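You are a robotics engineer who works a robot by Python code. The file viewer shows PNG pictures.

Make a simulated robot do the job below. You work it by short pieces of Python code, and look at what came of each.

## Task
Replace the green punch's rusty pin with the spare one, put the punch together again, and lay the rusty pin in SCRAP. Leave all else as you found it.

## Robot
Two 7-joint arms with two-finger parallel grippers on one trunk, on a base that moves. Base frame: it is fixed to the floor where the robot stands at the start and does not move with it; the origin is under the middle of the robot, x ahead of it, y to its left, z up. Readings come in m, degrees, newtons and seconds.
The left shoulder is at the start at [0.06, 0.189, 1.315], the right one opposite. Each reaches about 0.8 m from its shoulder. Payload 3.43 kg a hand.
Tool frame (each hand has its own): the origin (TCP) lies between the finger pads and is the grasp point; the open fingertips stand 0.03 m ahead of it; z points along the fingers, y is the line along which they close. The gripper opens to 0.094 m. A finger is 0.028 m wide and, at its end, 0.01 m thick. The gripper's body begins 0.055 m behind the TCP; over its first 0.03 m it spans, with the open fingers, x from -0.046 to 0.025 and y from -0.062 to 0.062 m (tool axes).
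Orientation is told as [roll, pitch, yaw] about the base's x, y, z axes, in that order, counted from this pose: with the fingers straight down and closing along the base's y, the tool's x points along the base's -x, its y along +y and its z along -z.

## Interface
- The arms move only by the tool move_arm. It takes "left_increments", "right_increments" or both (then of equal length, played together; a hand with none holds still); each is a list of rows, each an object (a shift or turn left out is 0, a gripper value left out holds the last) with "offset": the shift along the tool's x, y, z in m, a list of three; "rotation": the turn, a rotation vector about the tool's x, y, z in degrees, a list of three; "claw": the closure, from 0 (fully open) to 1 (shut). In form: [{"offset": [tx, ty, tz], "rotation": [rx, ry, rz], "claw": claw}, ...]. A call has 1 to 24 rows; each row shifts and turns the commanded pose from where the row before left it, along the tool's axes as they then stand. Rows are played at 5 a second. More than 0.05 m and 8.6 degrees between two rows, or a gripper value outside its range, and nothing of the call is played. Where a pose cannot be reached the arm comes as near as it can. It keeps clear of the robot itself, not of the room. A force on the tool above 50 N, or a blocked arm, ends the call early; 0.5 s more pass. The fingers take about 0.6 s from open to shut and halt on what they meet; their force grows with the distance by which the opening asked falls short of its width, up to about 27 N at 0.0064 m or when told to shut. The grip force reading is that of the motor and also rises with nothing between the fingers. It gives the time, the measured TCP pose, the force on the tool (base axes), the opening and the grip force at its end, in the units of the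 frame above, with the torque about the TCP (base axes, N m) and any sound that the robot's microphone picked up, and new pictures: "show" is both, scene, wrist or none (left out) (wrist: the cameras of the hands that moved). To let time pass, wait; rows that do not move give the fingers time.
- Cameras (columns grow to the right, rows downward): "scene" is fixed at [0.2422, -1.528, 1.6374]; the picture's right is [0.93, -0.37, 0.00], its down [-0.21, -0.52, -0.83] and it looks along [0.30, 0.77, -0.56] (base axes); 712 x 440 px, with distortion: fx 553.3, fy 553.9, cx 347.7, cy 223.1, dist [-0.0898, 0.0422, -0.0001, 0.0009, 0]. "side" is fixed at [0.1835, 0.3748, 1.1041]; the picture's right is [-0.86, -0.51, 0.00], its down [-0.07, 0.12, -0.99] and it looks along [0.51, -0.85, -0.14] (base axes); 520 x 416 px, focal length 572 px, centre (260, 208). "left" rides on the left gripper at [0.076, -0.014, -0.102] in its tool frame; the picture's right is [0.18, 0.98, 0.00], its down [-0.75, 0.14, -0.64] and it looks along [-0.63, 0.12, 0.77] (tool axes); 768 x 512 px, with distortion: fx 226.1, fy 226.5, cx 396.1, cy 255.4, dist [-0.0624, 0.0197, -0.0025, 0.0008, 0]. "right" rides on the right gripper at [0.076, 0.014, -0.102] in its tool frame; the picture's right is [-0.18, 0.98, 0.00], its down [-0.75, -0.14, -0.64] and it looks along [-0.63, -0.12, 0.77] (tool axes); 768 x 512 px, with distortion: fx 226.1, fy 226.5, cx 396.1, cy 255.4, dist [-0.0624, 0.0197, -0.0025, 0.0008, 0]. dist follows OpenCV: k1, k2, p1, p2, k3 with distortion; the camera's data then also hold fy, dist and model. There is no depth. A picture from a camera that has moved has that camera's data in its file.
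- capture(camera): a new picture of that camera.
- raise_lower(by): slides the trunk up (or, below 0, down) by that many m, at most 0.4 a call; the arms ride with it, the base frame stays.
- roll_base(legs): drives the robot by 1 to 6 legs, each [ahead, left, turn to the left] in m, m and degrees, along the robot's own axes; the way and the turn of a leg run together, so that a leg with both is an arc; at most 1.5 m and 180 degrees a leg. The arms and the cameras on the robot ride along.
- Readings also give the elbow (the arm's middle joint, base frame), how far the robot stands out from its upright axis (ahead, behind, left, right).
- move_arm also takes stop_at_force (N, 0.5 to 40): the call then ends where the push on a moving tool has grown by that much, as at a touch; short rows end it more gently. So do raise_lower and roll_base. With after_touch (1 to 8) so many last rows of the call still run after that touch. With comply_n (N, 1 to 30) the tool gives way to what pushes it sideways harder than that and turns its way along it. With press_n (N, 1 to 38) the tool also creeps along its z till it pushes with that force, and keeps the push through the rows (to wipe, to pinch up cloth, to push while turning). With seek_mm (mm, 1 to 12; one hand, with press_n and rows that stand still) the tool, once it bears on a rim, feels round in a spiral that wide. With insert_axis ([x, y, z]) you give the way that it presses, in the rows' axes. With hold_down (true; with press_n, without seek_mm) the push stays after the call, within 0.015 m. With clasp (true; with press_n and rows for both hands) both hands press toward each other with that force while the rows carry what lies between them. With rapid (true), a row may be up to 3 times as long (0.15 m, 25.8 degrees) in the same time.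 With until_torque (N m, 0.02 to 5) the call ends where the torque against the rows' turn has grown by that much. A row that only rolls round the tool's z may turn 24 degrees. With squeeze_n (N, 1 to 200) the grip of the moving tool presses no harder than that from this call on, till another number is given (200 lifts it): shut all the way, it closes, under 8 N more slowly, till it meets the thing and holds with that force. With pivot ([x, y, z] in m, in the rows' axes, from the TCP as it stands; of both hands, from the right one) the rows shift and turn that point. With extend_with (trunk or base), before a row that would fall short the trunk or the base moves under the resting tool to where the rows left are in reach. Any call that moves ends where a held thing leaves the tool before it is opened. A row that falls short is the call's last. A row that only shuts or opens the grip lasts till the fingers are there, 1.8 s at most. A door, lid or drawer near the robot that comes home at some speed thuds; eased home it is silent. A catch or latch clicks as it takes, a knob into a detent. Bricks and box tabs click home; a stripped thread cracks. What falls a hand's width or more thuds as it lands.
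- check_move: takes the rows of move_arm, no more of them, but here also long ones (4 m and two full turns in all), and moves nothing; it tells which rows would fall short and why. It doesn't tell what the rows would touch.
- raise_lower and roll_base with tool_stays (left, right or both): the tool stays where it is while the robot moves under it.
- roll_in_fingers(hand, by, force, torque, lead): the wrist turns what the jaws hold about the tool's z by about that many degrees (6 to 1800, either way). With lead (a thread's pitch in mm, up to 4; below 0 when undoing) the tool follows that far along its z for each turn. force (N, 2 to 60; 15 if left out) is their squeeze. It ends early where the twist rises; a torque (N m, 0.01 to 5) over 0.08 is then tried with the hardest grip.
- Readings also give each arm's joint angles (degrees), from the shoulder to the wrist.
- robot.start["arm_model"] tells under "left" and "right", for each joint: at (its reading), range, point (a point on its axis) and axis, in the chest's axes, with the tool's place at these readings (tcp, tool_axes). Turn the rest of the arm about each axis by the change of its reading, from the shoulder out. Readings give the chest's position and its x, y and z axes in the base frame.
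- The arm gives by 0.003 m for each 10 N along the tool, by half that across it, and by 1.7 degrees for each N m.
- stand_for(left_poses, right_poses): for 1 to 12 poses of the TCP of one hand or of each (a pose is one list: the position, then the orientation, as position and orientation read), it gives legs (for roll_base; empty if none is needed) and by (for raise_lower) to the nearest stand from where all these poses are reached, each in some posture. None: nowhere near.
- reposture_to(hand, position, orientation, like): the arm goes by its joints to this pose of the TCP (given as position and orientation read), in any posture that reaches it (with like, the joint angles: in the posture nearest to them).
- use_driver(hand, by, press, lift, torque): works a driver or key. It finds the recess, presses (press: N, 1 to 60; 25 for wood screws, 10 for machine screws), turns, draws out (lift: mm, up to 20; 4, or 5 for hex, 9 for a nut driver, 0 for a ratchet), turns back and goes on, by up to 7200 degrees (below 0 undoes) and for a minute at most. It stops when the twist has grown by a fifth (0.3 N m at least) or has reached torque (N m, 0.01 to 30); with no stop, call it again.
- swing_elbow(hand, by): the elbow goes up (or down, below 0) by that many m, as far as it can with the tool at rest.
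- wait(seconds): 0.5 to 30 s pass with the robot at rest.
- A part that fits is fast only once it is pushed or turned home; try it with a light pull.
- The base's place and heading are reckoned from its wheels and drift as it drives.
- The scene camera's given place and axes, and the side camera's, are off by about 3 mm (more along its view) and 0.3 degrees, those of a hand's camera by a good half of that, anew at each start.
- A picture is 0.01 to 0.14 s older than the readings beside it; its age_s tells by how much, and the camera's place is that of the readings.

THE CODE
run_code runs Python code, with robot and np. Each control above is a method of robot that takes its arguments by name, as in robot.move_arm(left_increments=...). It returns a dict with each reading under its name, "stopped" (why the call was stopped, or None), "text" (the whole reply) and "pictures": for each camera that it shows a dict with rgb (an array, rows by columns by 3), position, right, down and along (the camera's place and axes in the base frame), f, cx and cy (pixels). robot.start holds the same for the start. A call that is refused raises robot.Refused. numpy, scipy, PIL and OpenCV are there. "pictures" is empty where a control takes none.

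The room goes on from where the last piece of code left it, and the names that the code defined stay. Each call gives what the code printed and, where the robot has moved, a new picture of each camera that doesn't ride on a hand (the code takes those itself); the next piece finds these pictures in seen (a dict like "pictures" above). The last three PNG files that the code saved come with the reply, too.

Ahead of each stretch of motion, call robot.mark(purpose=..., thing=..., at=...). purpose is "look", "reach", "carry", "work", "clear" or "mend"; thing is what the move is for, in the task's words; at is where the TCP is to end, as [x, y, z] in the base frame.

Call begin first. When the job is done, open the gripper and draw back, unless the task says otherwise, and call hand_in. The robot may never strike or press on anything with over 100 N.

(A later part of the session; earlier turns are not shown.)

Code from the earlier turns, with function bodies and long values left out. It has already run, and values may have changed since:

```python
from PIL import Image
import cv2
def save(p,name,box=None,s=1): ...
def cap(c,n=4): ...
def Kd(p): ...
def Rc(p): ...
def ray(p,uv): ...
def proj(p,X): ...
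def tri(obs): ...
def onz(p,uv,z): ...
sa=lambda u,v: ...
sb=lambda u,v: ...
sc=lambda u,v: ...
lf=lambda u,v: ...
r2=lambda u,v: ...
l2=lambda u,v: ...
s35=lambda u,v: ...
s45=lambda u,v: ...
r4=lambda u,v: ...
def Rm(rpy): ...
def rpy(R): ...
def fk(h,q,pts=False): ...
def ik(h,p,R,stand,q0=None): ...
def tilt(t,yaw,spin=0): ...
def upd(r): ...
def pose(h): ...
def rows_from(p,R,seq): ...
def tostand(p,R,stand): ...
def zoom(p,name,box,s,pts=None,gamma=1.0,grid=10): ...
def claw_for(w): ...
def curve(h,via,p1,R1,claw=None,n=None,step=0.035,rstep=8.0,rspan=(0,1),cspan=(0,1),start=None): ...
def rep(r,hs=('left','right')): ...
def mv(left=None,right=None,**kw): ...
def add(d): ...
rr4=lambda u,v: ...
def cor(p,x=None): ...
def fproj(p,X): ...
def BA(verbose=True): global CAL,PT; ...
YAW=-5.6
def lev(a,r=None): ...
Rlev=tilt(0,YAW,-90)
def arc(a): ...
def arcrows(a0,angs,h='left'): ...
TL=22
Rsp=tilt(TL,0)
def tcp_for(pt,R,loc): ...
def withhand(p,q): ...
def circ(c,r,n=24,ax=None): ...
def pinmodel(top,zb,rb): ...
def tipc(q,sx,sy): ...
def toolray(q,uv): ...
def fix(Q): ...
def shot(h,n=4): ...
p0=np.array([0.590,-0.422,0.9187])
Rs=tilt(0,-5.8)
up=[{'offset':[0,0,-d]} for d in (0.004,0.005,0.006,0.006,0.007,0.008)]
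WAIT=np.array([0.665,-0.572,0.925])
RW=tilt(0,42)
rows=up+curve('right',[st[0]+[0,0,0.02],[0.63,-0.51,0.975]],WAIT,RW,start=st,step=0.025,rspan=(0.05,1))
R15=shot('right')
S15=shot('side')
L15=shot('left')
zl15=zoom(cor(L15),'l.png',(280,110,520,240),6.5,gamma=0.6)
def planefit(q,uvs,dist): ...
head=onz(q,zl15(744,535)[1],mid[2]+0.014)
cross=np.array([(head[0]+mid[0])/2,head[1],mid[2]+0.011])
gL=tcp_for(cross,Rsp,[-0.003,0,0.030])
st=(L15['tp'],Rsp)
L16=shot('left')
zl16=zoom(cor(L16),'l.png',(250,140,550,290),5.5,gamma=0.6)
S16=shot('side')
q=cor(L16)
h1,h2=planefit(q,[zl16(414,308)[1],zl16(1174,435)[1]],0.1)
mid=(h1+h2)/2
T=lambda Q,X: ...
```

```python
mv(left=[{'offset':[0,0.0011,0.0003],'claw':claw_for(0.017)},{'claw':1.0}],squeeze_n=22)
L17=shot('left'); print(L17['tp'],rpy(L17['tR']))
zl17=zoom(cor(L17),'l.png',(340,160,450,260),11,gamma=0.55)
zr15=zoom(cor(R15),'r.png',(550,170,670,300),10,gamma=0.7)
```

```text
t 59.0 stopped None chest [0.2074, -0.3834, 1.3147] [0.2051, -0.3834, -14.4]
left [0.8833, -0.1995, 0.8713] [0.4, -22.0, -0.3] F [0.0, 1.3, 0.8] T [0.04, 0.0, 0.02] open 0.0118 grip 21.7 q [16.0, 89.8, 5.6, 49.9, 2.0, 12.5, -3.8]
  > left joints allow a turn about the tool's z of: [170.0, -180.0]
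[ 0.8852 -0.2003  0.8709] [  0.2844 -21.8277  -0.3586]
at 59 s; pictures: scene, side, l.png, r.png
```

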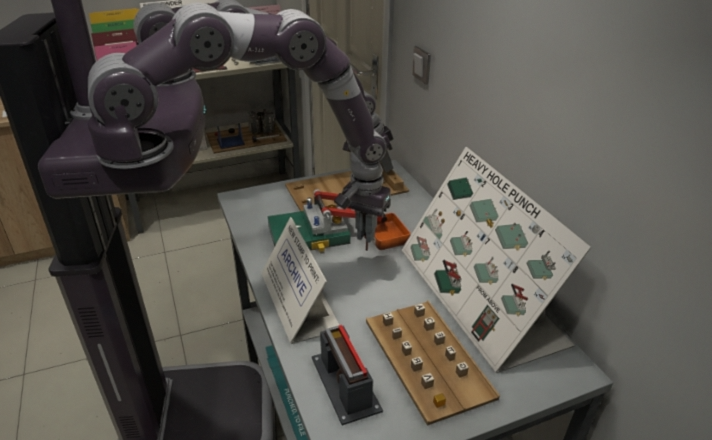

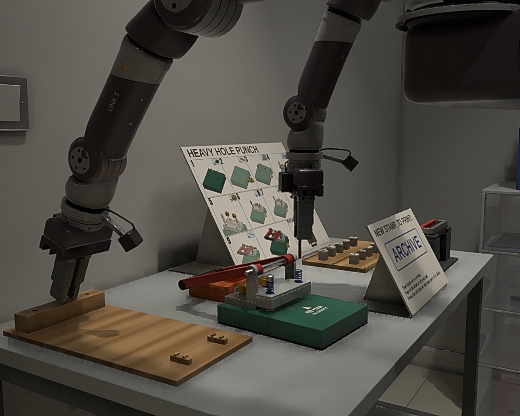

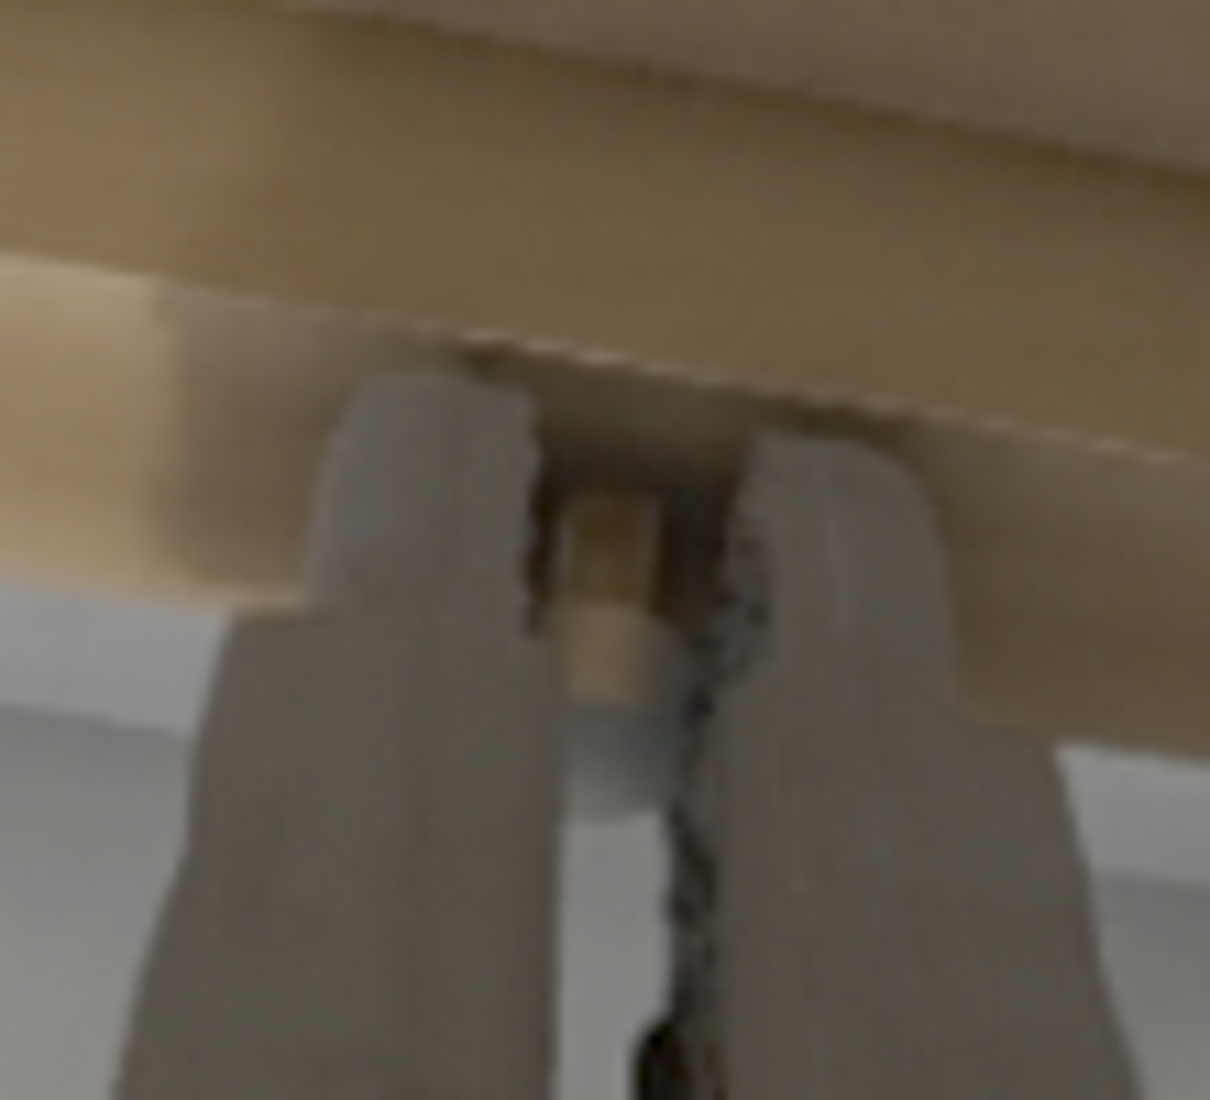

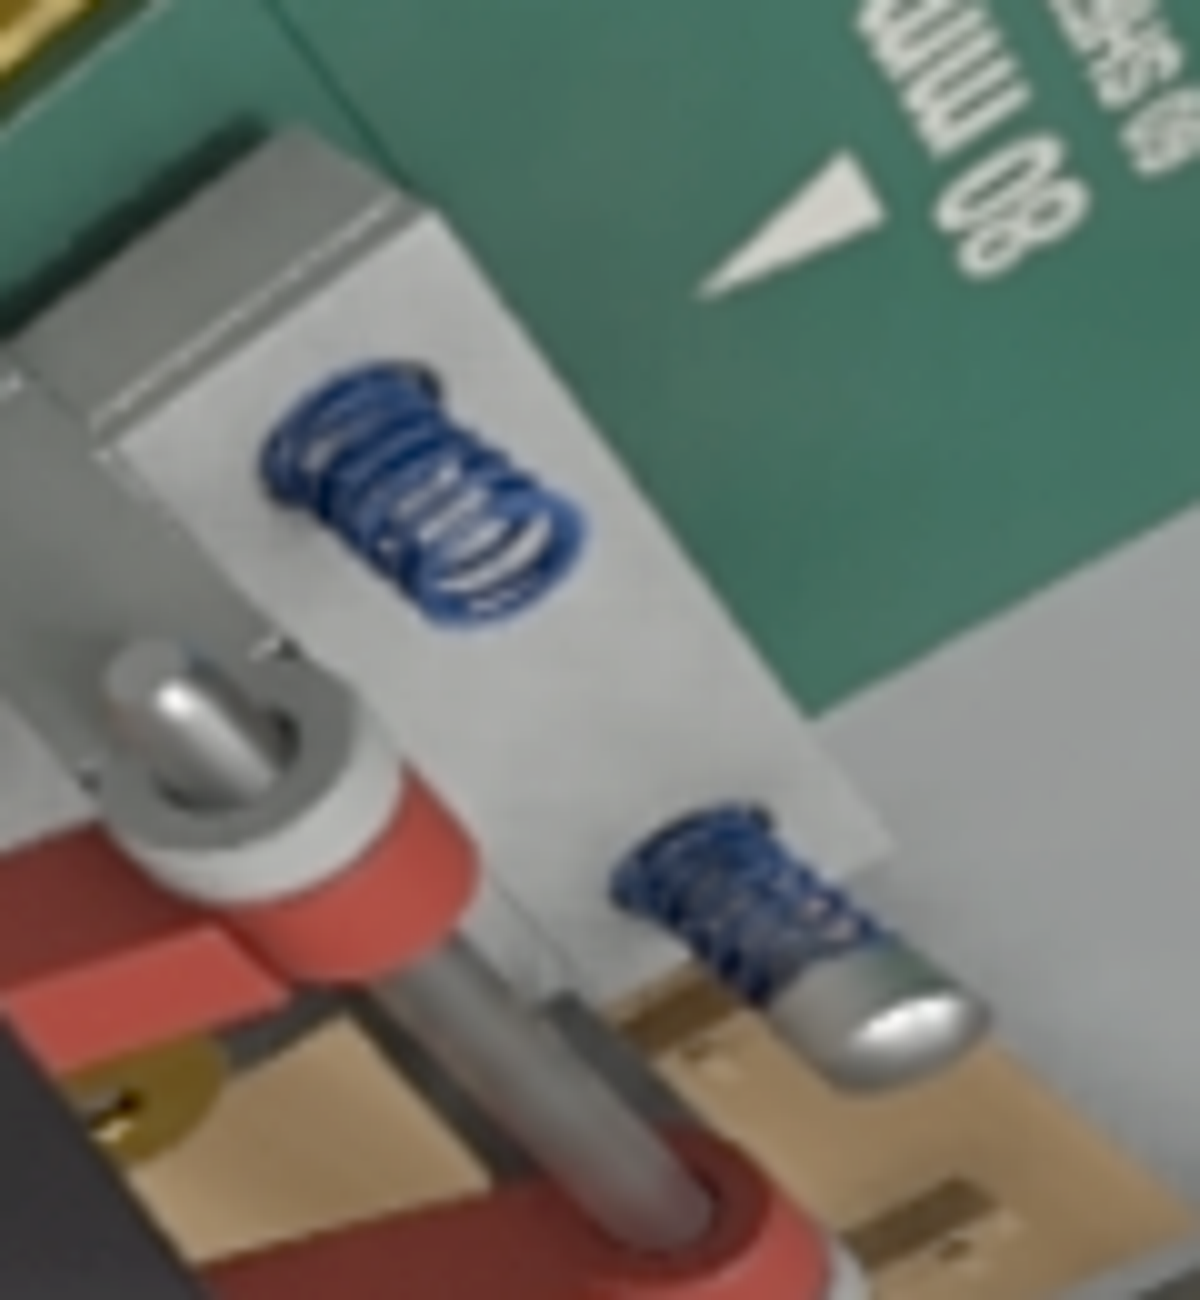

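```python
p0=np.array([0.8855,-0.2,0.871]); Rs=Rsp
zs=np.cumsum([0.004,0.006,0.007,0.008,0.010])
up=rows_from(p0,Rs,[(p0+[0,0,z],Rs) for z in zs])
Rin=tilt(TL,YAW)
LOC=np.array([-0.0035,0,0.0304])
hov=tcp_for([0.597,-0.4215,0.875+0.037+0.008],Rin,LOC)
st=(p0+[0,0,zs[-1]],Rs)
rows=up+curve('left',[st[0]+[0,0,0.07],hov+[0.02,0.03,0.075],hov+[0,0,0.04]],hov,Rin,start=st,n=19)
print(len(rows),robot.check_move(left_increments=rows)['text'])
robot.mark(purpose='carry',thing="spare pin",at=hov.tolist())
mv(left=rows); print(hov)
def look3(tag=''):
    Lx=shot('left');Rx=shot('right');Sx=shot('side'); print(Lx['tp'],rpy(Lx['tR']),Rx['tp'])
    return Lx,Rx,Sx,zoom(cor(Lx),'l.png',(350,110,460,240),10,gamma=0.6),zoom(cor(Rx),'r.png',(560,180,700,310),10,gamma=0.7),zoom(cor(Sx),'c.png',(265,215,335,300),14,gamma=0.6)
L18,R18,S18,zl18,zr18,zs18=look3()
```

```text
24 every row is in reach
t 64.7 stopped None chest [0.2061, -0.3842, 1.3168] [0.2051, -0.3834, -14.4]
left [0.5817, -0.4195, 0.9442] [0.0, -21.8, -5.6] F [-0.1, -1.4, 0.2] T [-0.01, 0.02, 0.01] open 0.0118 grip 21.9 q [-30.5, 11.9, 96.5, 56.6, -99.4, 13.8, 136.9]
  > left joints allow a turn about the tool's z of: [360.0, -30.0]
[ 0.5824 -0.4201  0.9469]
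[ 0.5815 -0.4176  0.9454] [ -0.0212 -21.7063  -5.7089] [ 0.6645 -0.5736  0.925 ]
at 65 s; pictures: scene, side, l.png, r.png, c.png
```

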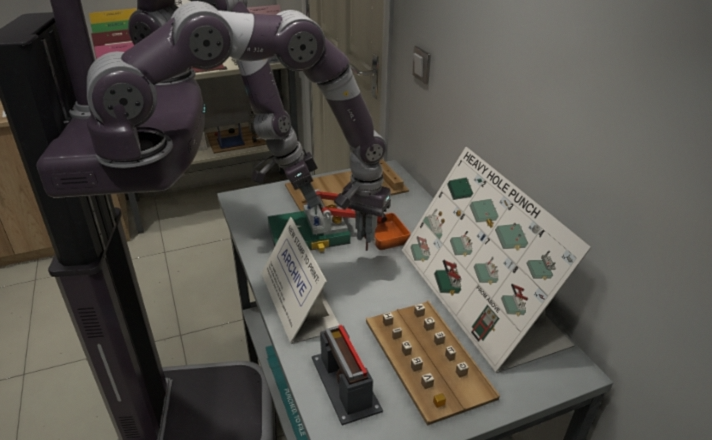

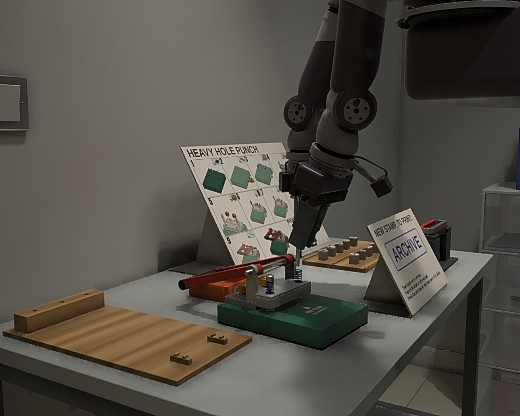

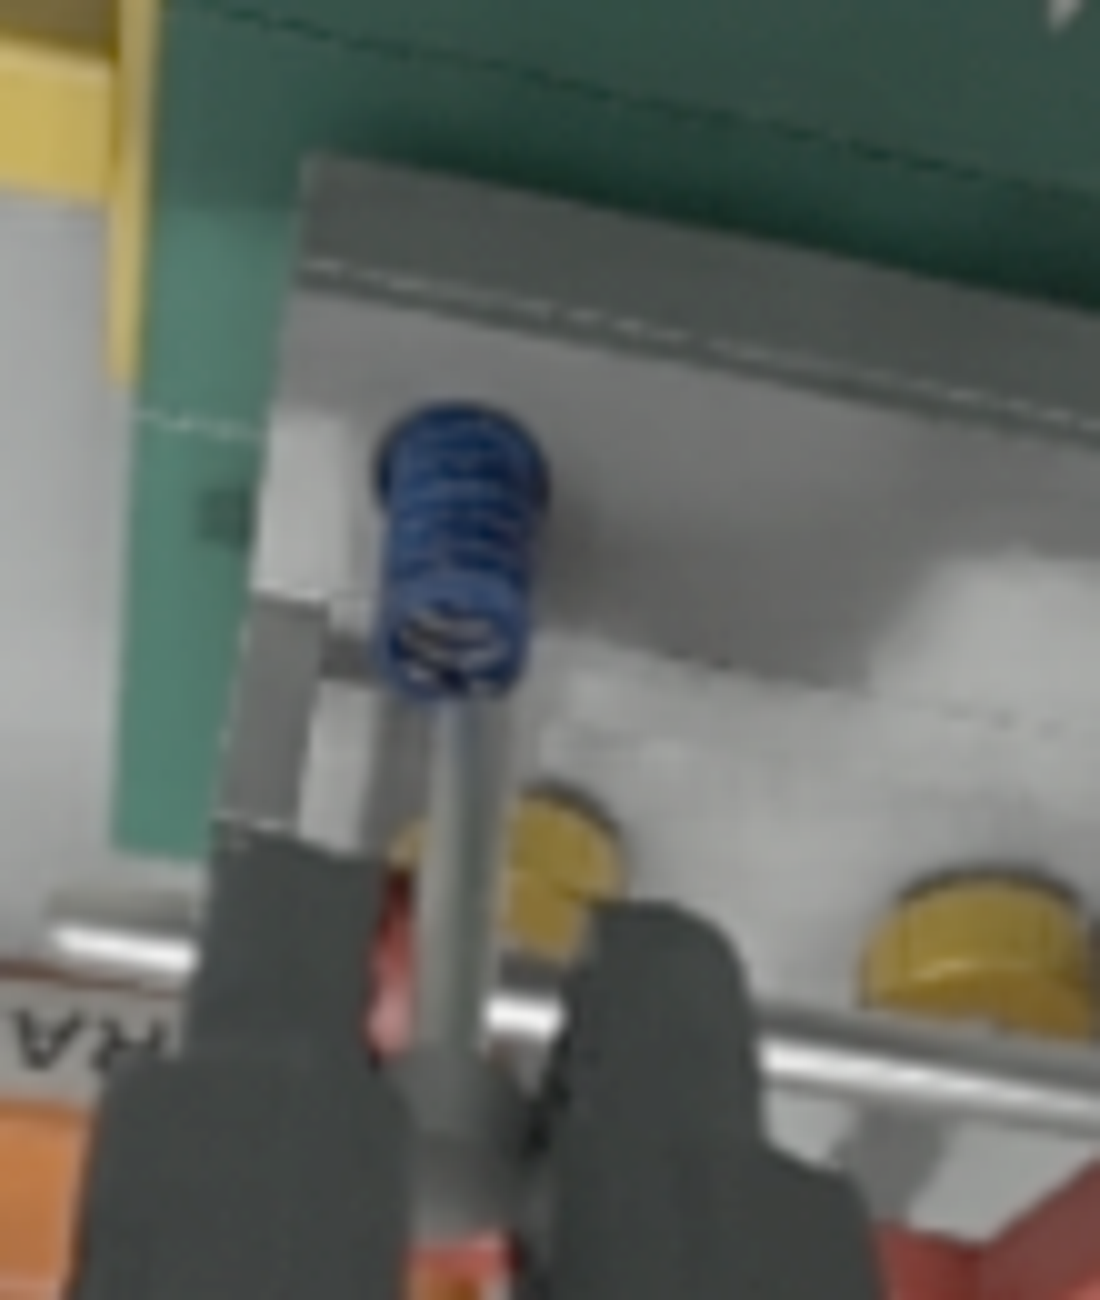

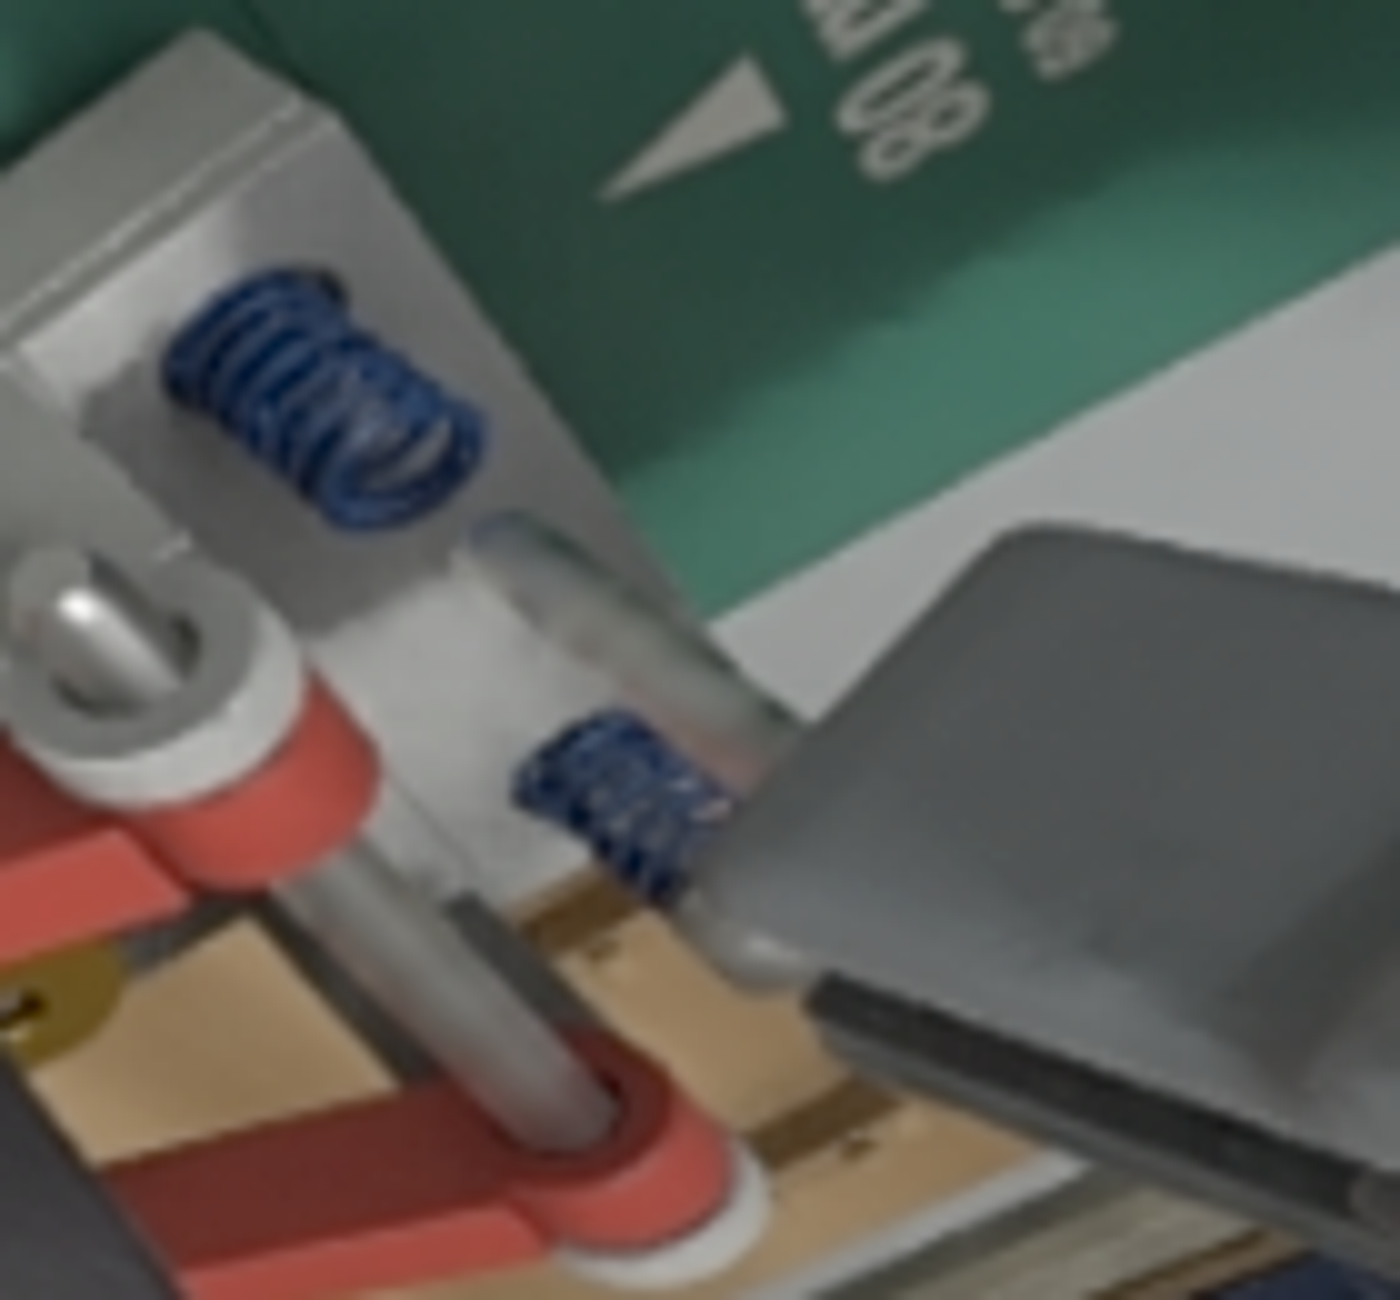

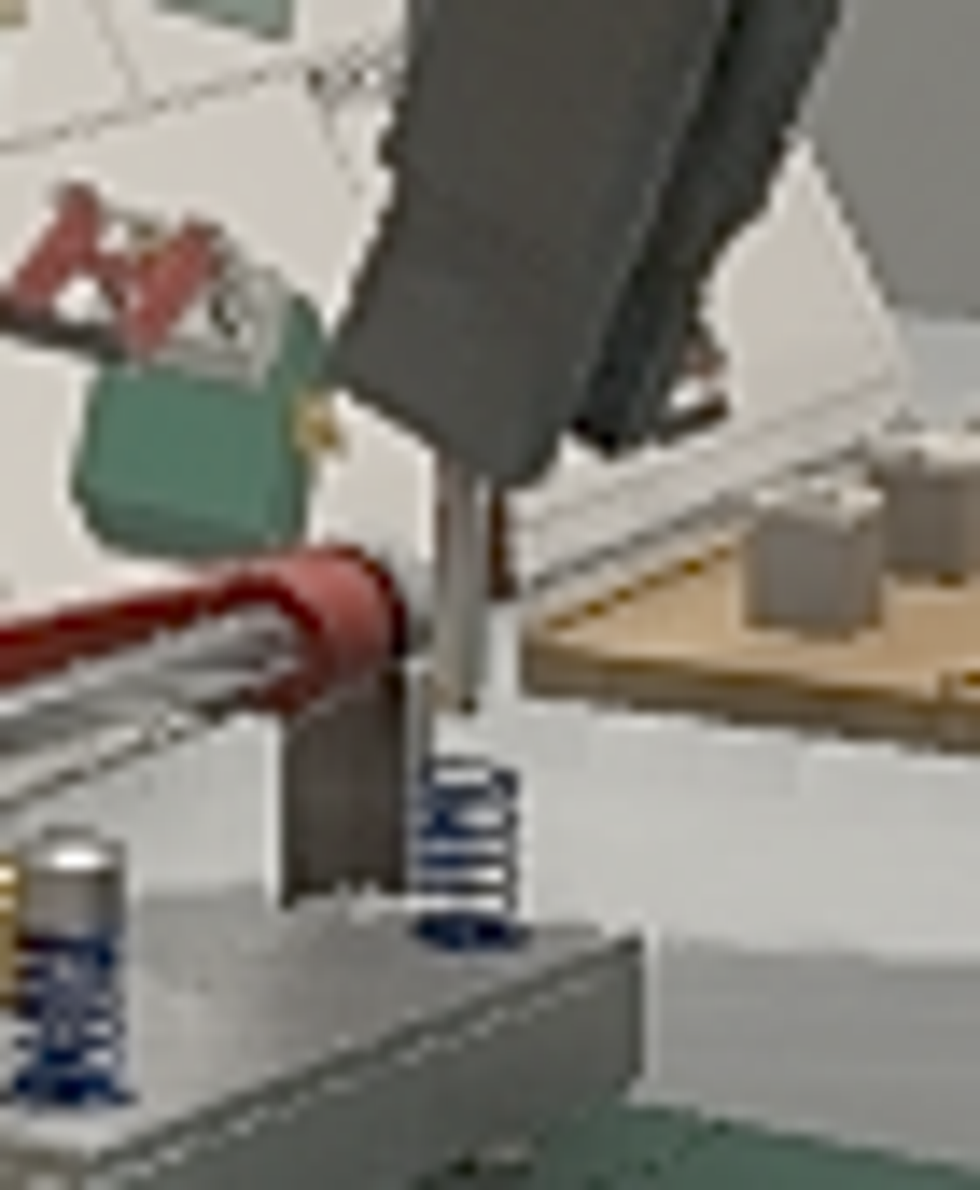

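```python
HOLE=np.array([0.597,-0.4215,0.8537])
def rect(Q,name,z0=0.845,z1=0.925,w=0.014,s=14000,gamma=0.6):
    q=cor(Q); d=HOLE-q['position']; d[2]=0; d/=np.linalg.norm(d); n=np.array([d[1],-d[0],0])
    U,Z=np.meshgrid((np.arange(int(2*w*s))+.5)/s-w,z1-(np.arange(int((z1-z0)*s))+.5)/s)
    X=np.c_[HOLE[0]+U.ravel()*n[0],HOLE[1]+U.ravel()*n[1],Z.ravel()]; uv=fproj(q,X).astype(np.float32)-0.5
    im=cv2.remap((255*(q['rgb']/255.)**gamma).astype(np.uint8),uv[:,0].reshape(U.shape),uv[:,1].reshape(U.shape),cv2.INTER_CUBIC)
    im[::12,int(w*s)]=(0,255,255)
    for k in(-0.003,0.003): im[::24,int((w+k)*s)]=(255,255,0)
    print(name,'right-hand direction',n); return im
def rect3(Lx,Rx,Sx,name='a.png'):
    Image.fromarray(np.hstack([rect(Lx,'L'),rect(Rx,'R'),rect(Sx,'S')])).save(name)
L18,R18,S18=shot('left',10),shot('right',10),shot('side',10)
rect3(L18,R18,S18)
```

```text
L right-hand direction [-0.0088 -1.      0.    ]
R right-hand direction [0.9998 0.0191 0.    ]
S right-hand direction [-0.8885 -0.4588  0.    ]
at 65 s; pictures: a.png
```

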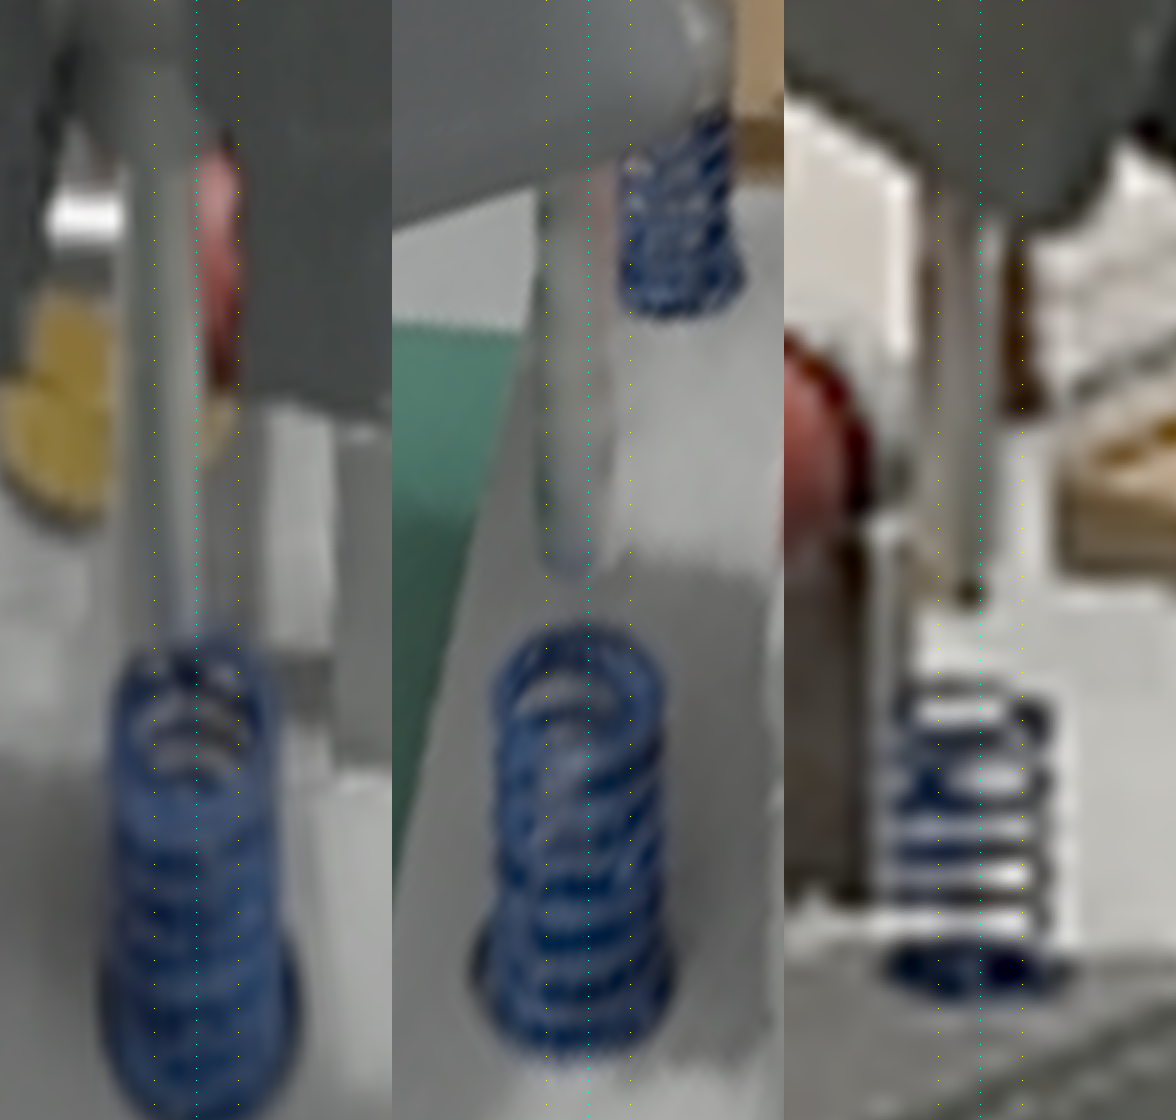

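```python
def wrows(ds,R): return [{'offset':(R.T@np.array(d,float)).tolist()} for d in ds]
robot.mark(purpose='carry',thing="spare pin",at=[0.5815,-0.421,0.904])
mv(left=wrows([[0,-0.002,-0.001],[-0.0001,-0.0008,-0.002],[0,0,-0.002],[0,0,-0.003],[0,0,-0.004]],Rin)+[{}],stop_at_force=3)
L19,R19,S19=shot('left',8),shot('right',8),shot('side',8); print(L19['tp'],rpy(L19['tR']))
rect3(L19,R19,S19)
```

```text
t 66.1 stopped None chest [0.2071, -0.3845, 1.3174] [0.2051, -0.3834, -14.4]
left [0.582, -0.4196, 0.9347] [0.1, -21.8, -5.8] F [0.7, 0.2, 0.3] T [-0.03, 0.0, 0.0] open 0.0118 grip 21.9 q [-31.0, 16.2, 95.2, 54.8, -103.9, 14.2, 141.8]
  > left joints allow a turn about the tool's z of: [360.0, -30.0]
[ 0.5834 -0.4205  0.9344] [  0.0723 -21.8471  -5.6875]
L right-hand direction [ 0.0163 -0.9999  0.    ]
R right-hand direction [0.9998 0.0196 0.    ]
S right-hand direction [-0.8885 -0.4588  0.    ]
at 66 s; pictures: scene, side, a.png
```

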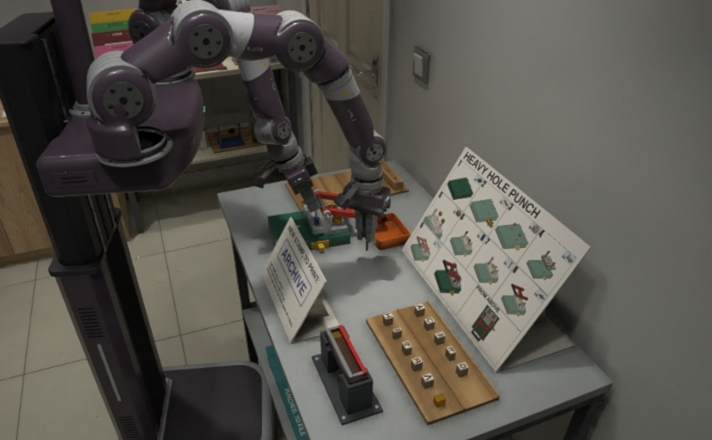

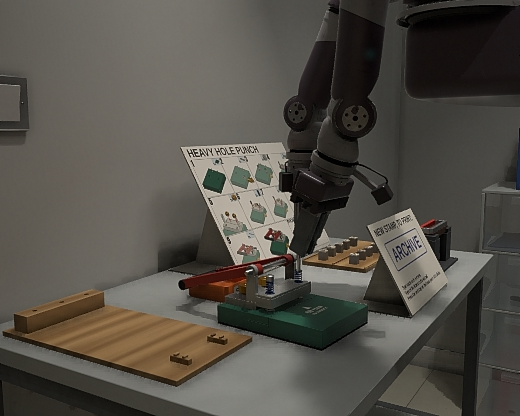

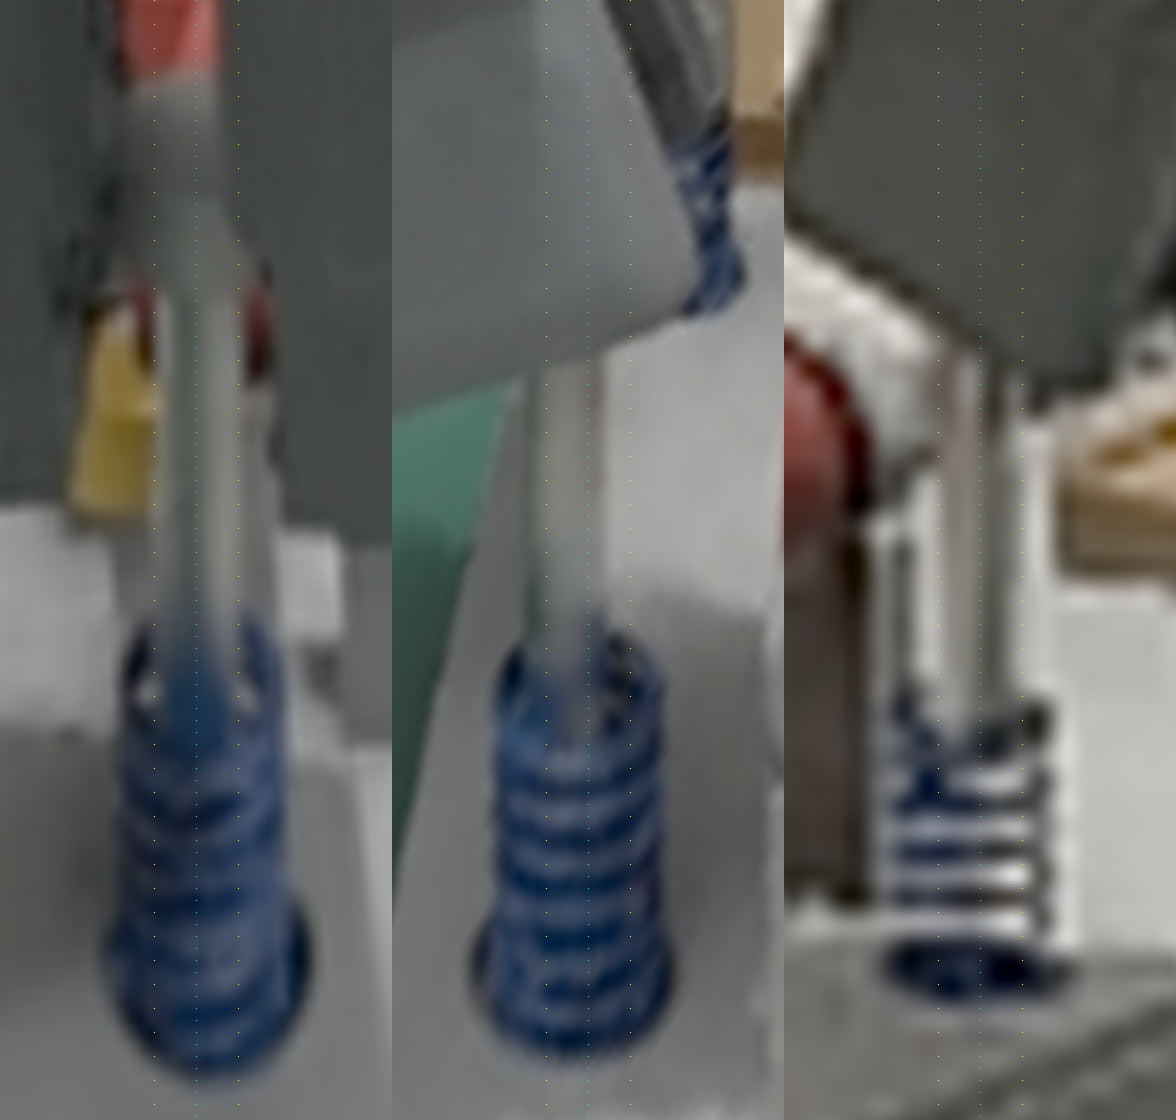

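```python
mv(left=wrows([[0.0005,-0.0008,-0.004]]+[[0,0,-0.004]]*3+[[0,0,-0.002]]*3+[[0,0,-0.0035]]*2,Rin),stop_at_force=3)
L20,R20,S20=shot('left',6),shot('right',6),shot('side',6); print(L20['tp'],rpy(L20['tR']))
rect3(L20,R20,S20); zr20=zoom(R20,'r.png',(540,160,700,310),8,gamma=0.7)
```

```text
t 68.4 stopped None chest [0.2072, -0.3844, 1.3174] [0.2051, -0.3834, -14.4]
left [0.5823, -0.4212, 0.9058] [0.0, -21.8, -5.7] F [1.2, -0.2, -1.3] T [0.01, 0.0, 0.02] open 0.0118 grip 21.9 q [-31.2, 24.1, 96.5, 46.4, -106.7, 14.5, 145.0]
  > left joints allow a turn about the tool's z of: [360.0, -30.0]
[ 0.5827 -0.4211  0.9058] [  0.0967 -21.8135  -5.7131]
L right-hand direction [ 0.021  -0.9998  0.    ]
R right-hand direction [0.9998 0.0196 0.    ]
S right-hand direction [-0.8885 -0.4588  0.    ]
at 68 s; pictures: scene, side, a.png, r.png
```

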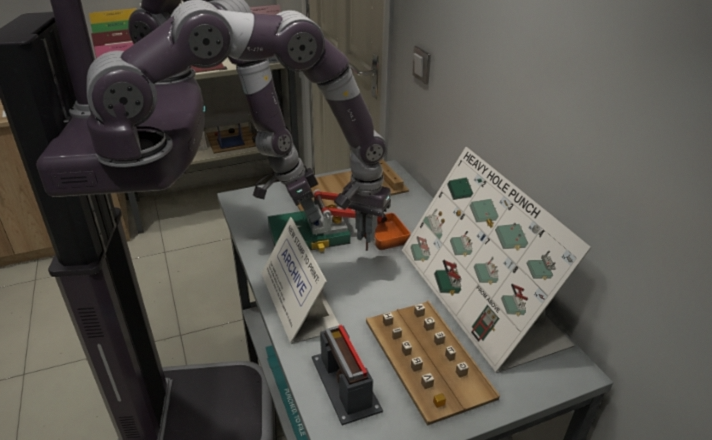

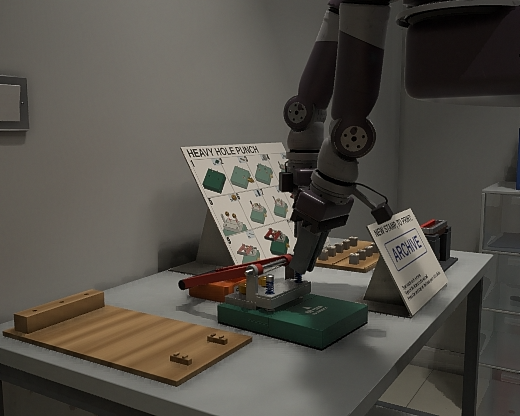

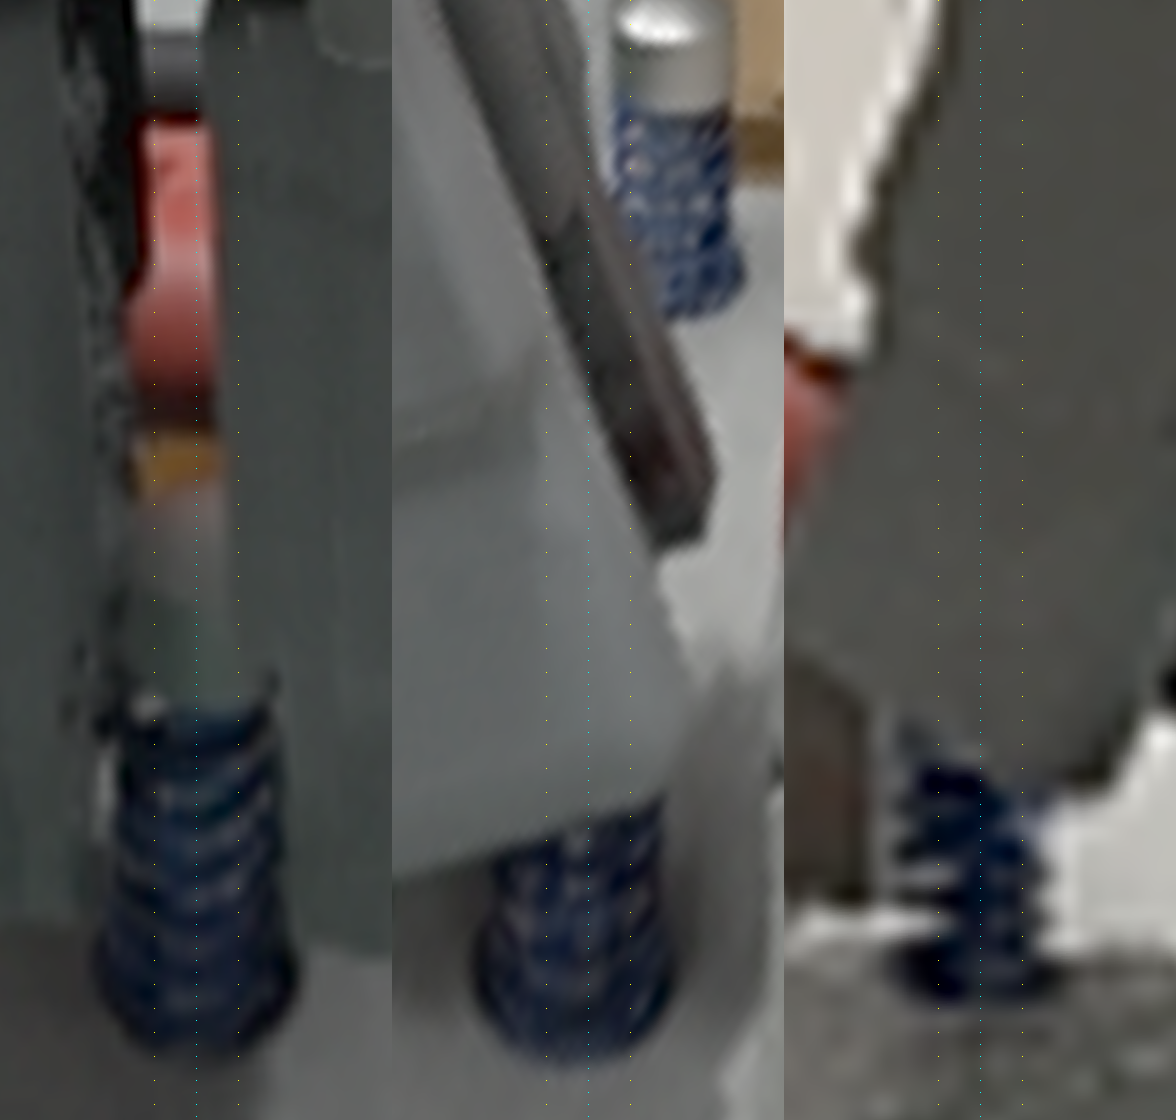

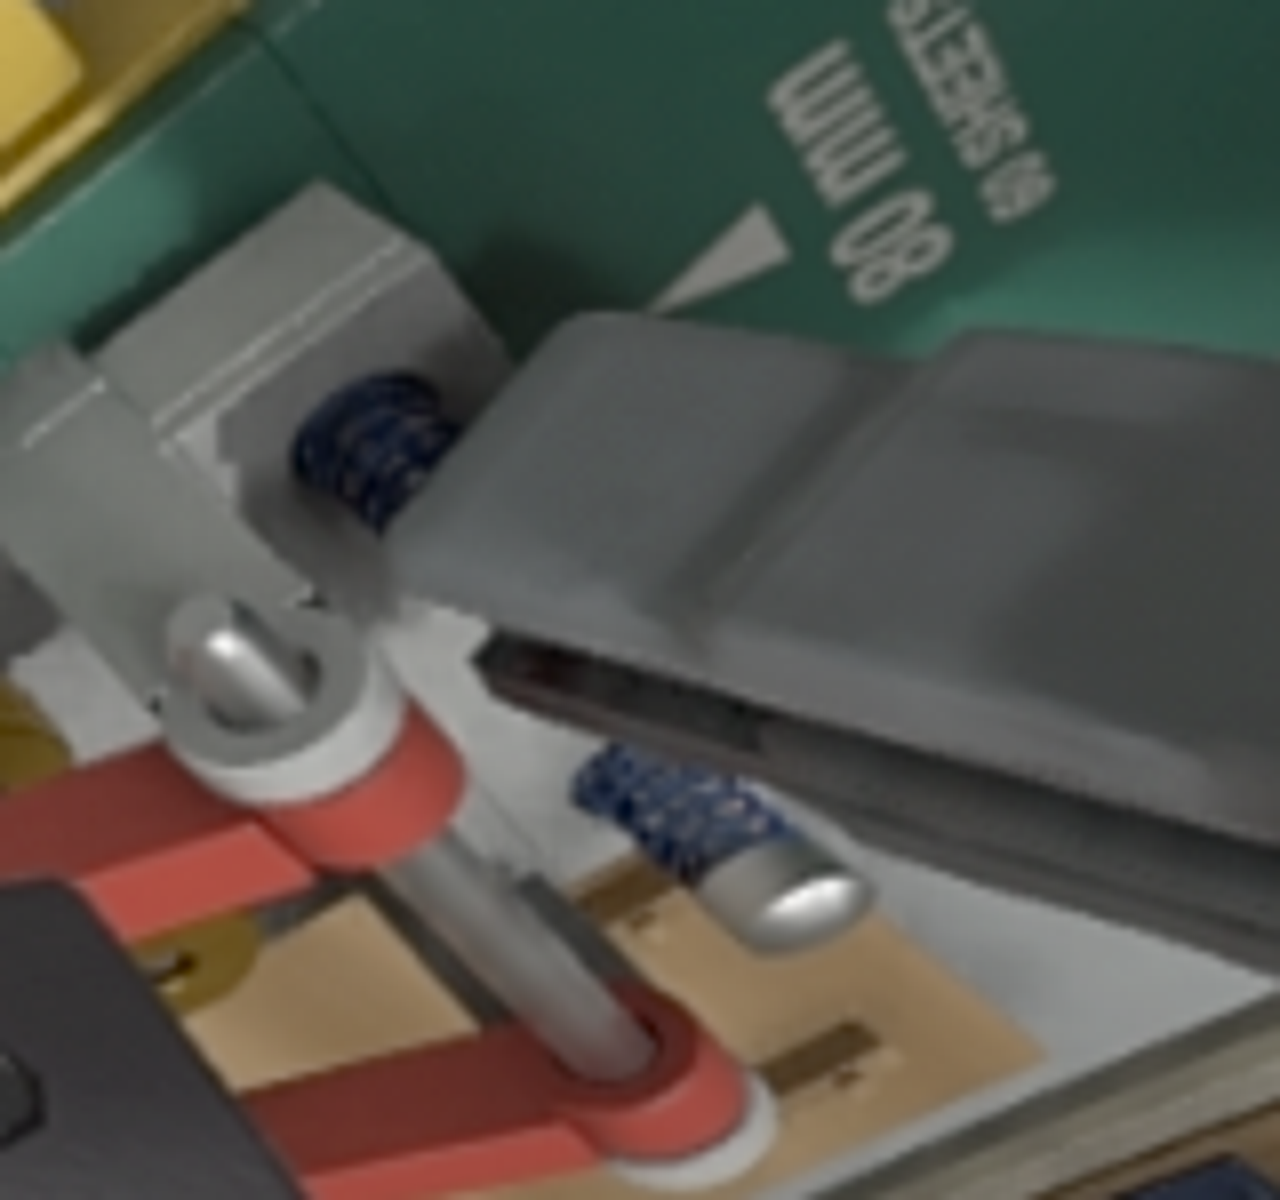

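```python
mv(left=wrows([[0,0,-0.001],[0,0,-0.001]],Rin),stop_at_force=3)
robot.mark(purpose='clear',thing="spare pin",at=[0.577,-0.4205,0.934])
p0=np.array([0.5826,-0.4211,0.9038]); p1=p0+[-0.004,0.0004,0.03]
mv(left=[{'claw':claw_for(0.024)}]+rows_from(p0,Rin,[(p0+(p1-p0)*t,Rin) for t in (0.2,0.55,1)]))
pre=np.array([0.778,-0.385,0.895])
rows=curve('left',[p1+[0,0,0.045],pre+[0,0,0.09]],pre,Rlev,claw=claw_for(0.034),start=(p1,Rin),rspan=(0.04,0.92))
print(len(rows),robot.check_move(left_increments=rows)['text'])
L21,R21,S21=shot('left',4),shot('right',4),shot('side',4)
zr21=zoom(R21,'r.png',(540,160,700,310),8,gamma=0.7); zs21=zoom(S21,'c.png',(255,230,335,310),14,gamma=0.6); zl21=zoom(L21,'l.png',(330,100,560,260),6,gamma=0.7)
```

```text
t 69.2 stopped None chest [0.2063, -0.3834, 1.3219] [0.2051, -0.3834, -14.4]
left [0.581, -0.4213, 0.9021] [0.0, -21.8, -5.7] F [-0.6, 0.5, -0.8] T [-0.01, 0.03, -0.01] open 0.0118 grip 21.8 q [-31.1, 26.5, 94.3, 47.5, -111.4, 14.9, 149.8]
  > left joints allow a turn about the tool's z of: [360.0, -30.0]
t 70.7 stopped None chest [0.2058, -0.3831, 1.3218] [0.2051, -0.3834, -14.4]
left [0.5775, -0.4208, 0.9336] [0.0, -21.8, -5.7] F [0.1, 0.3, 0.5] T [0.01, 0.03, -0.01] open 0.0236 grip 0.0 q [-31.6, 18.0, 93.7, 56.0, -108.5, 14.7, 147.3]
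  > left joints allow a turn about the tool's z of: [360.0, -30.0]
16 left hand would fall short: row 9, 10, 11, 12, 13, 14 (row 9: joint 5 at its end (1 is at the shoulder); short by 0.004 m and 1.0 degrees; another posture of the arm reaches the last pose; with extend_with the robot looks for a place from which the rows are in reach)
at 71 s; pictures: scene, side, r.png, c.png, l.png
```

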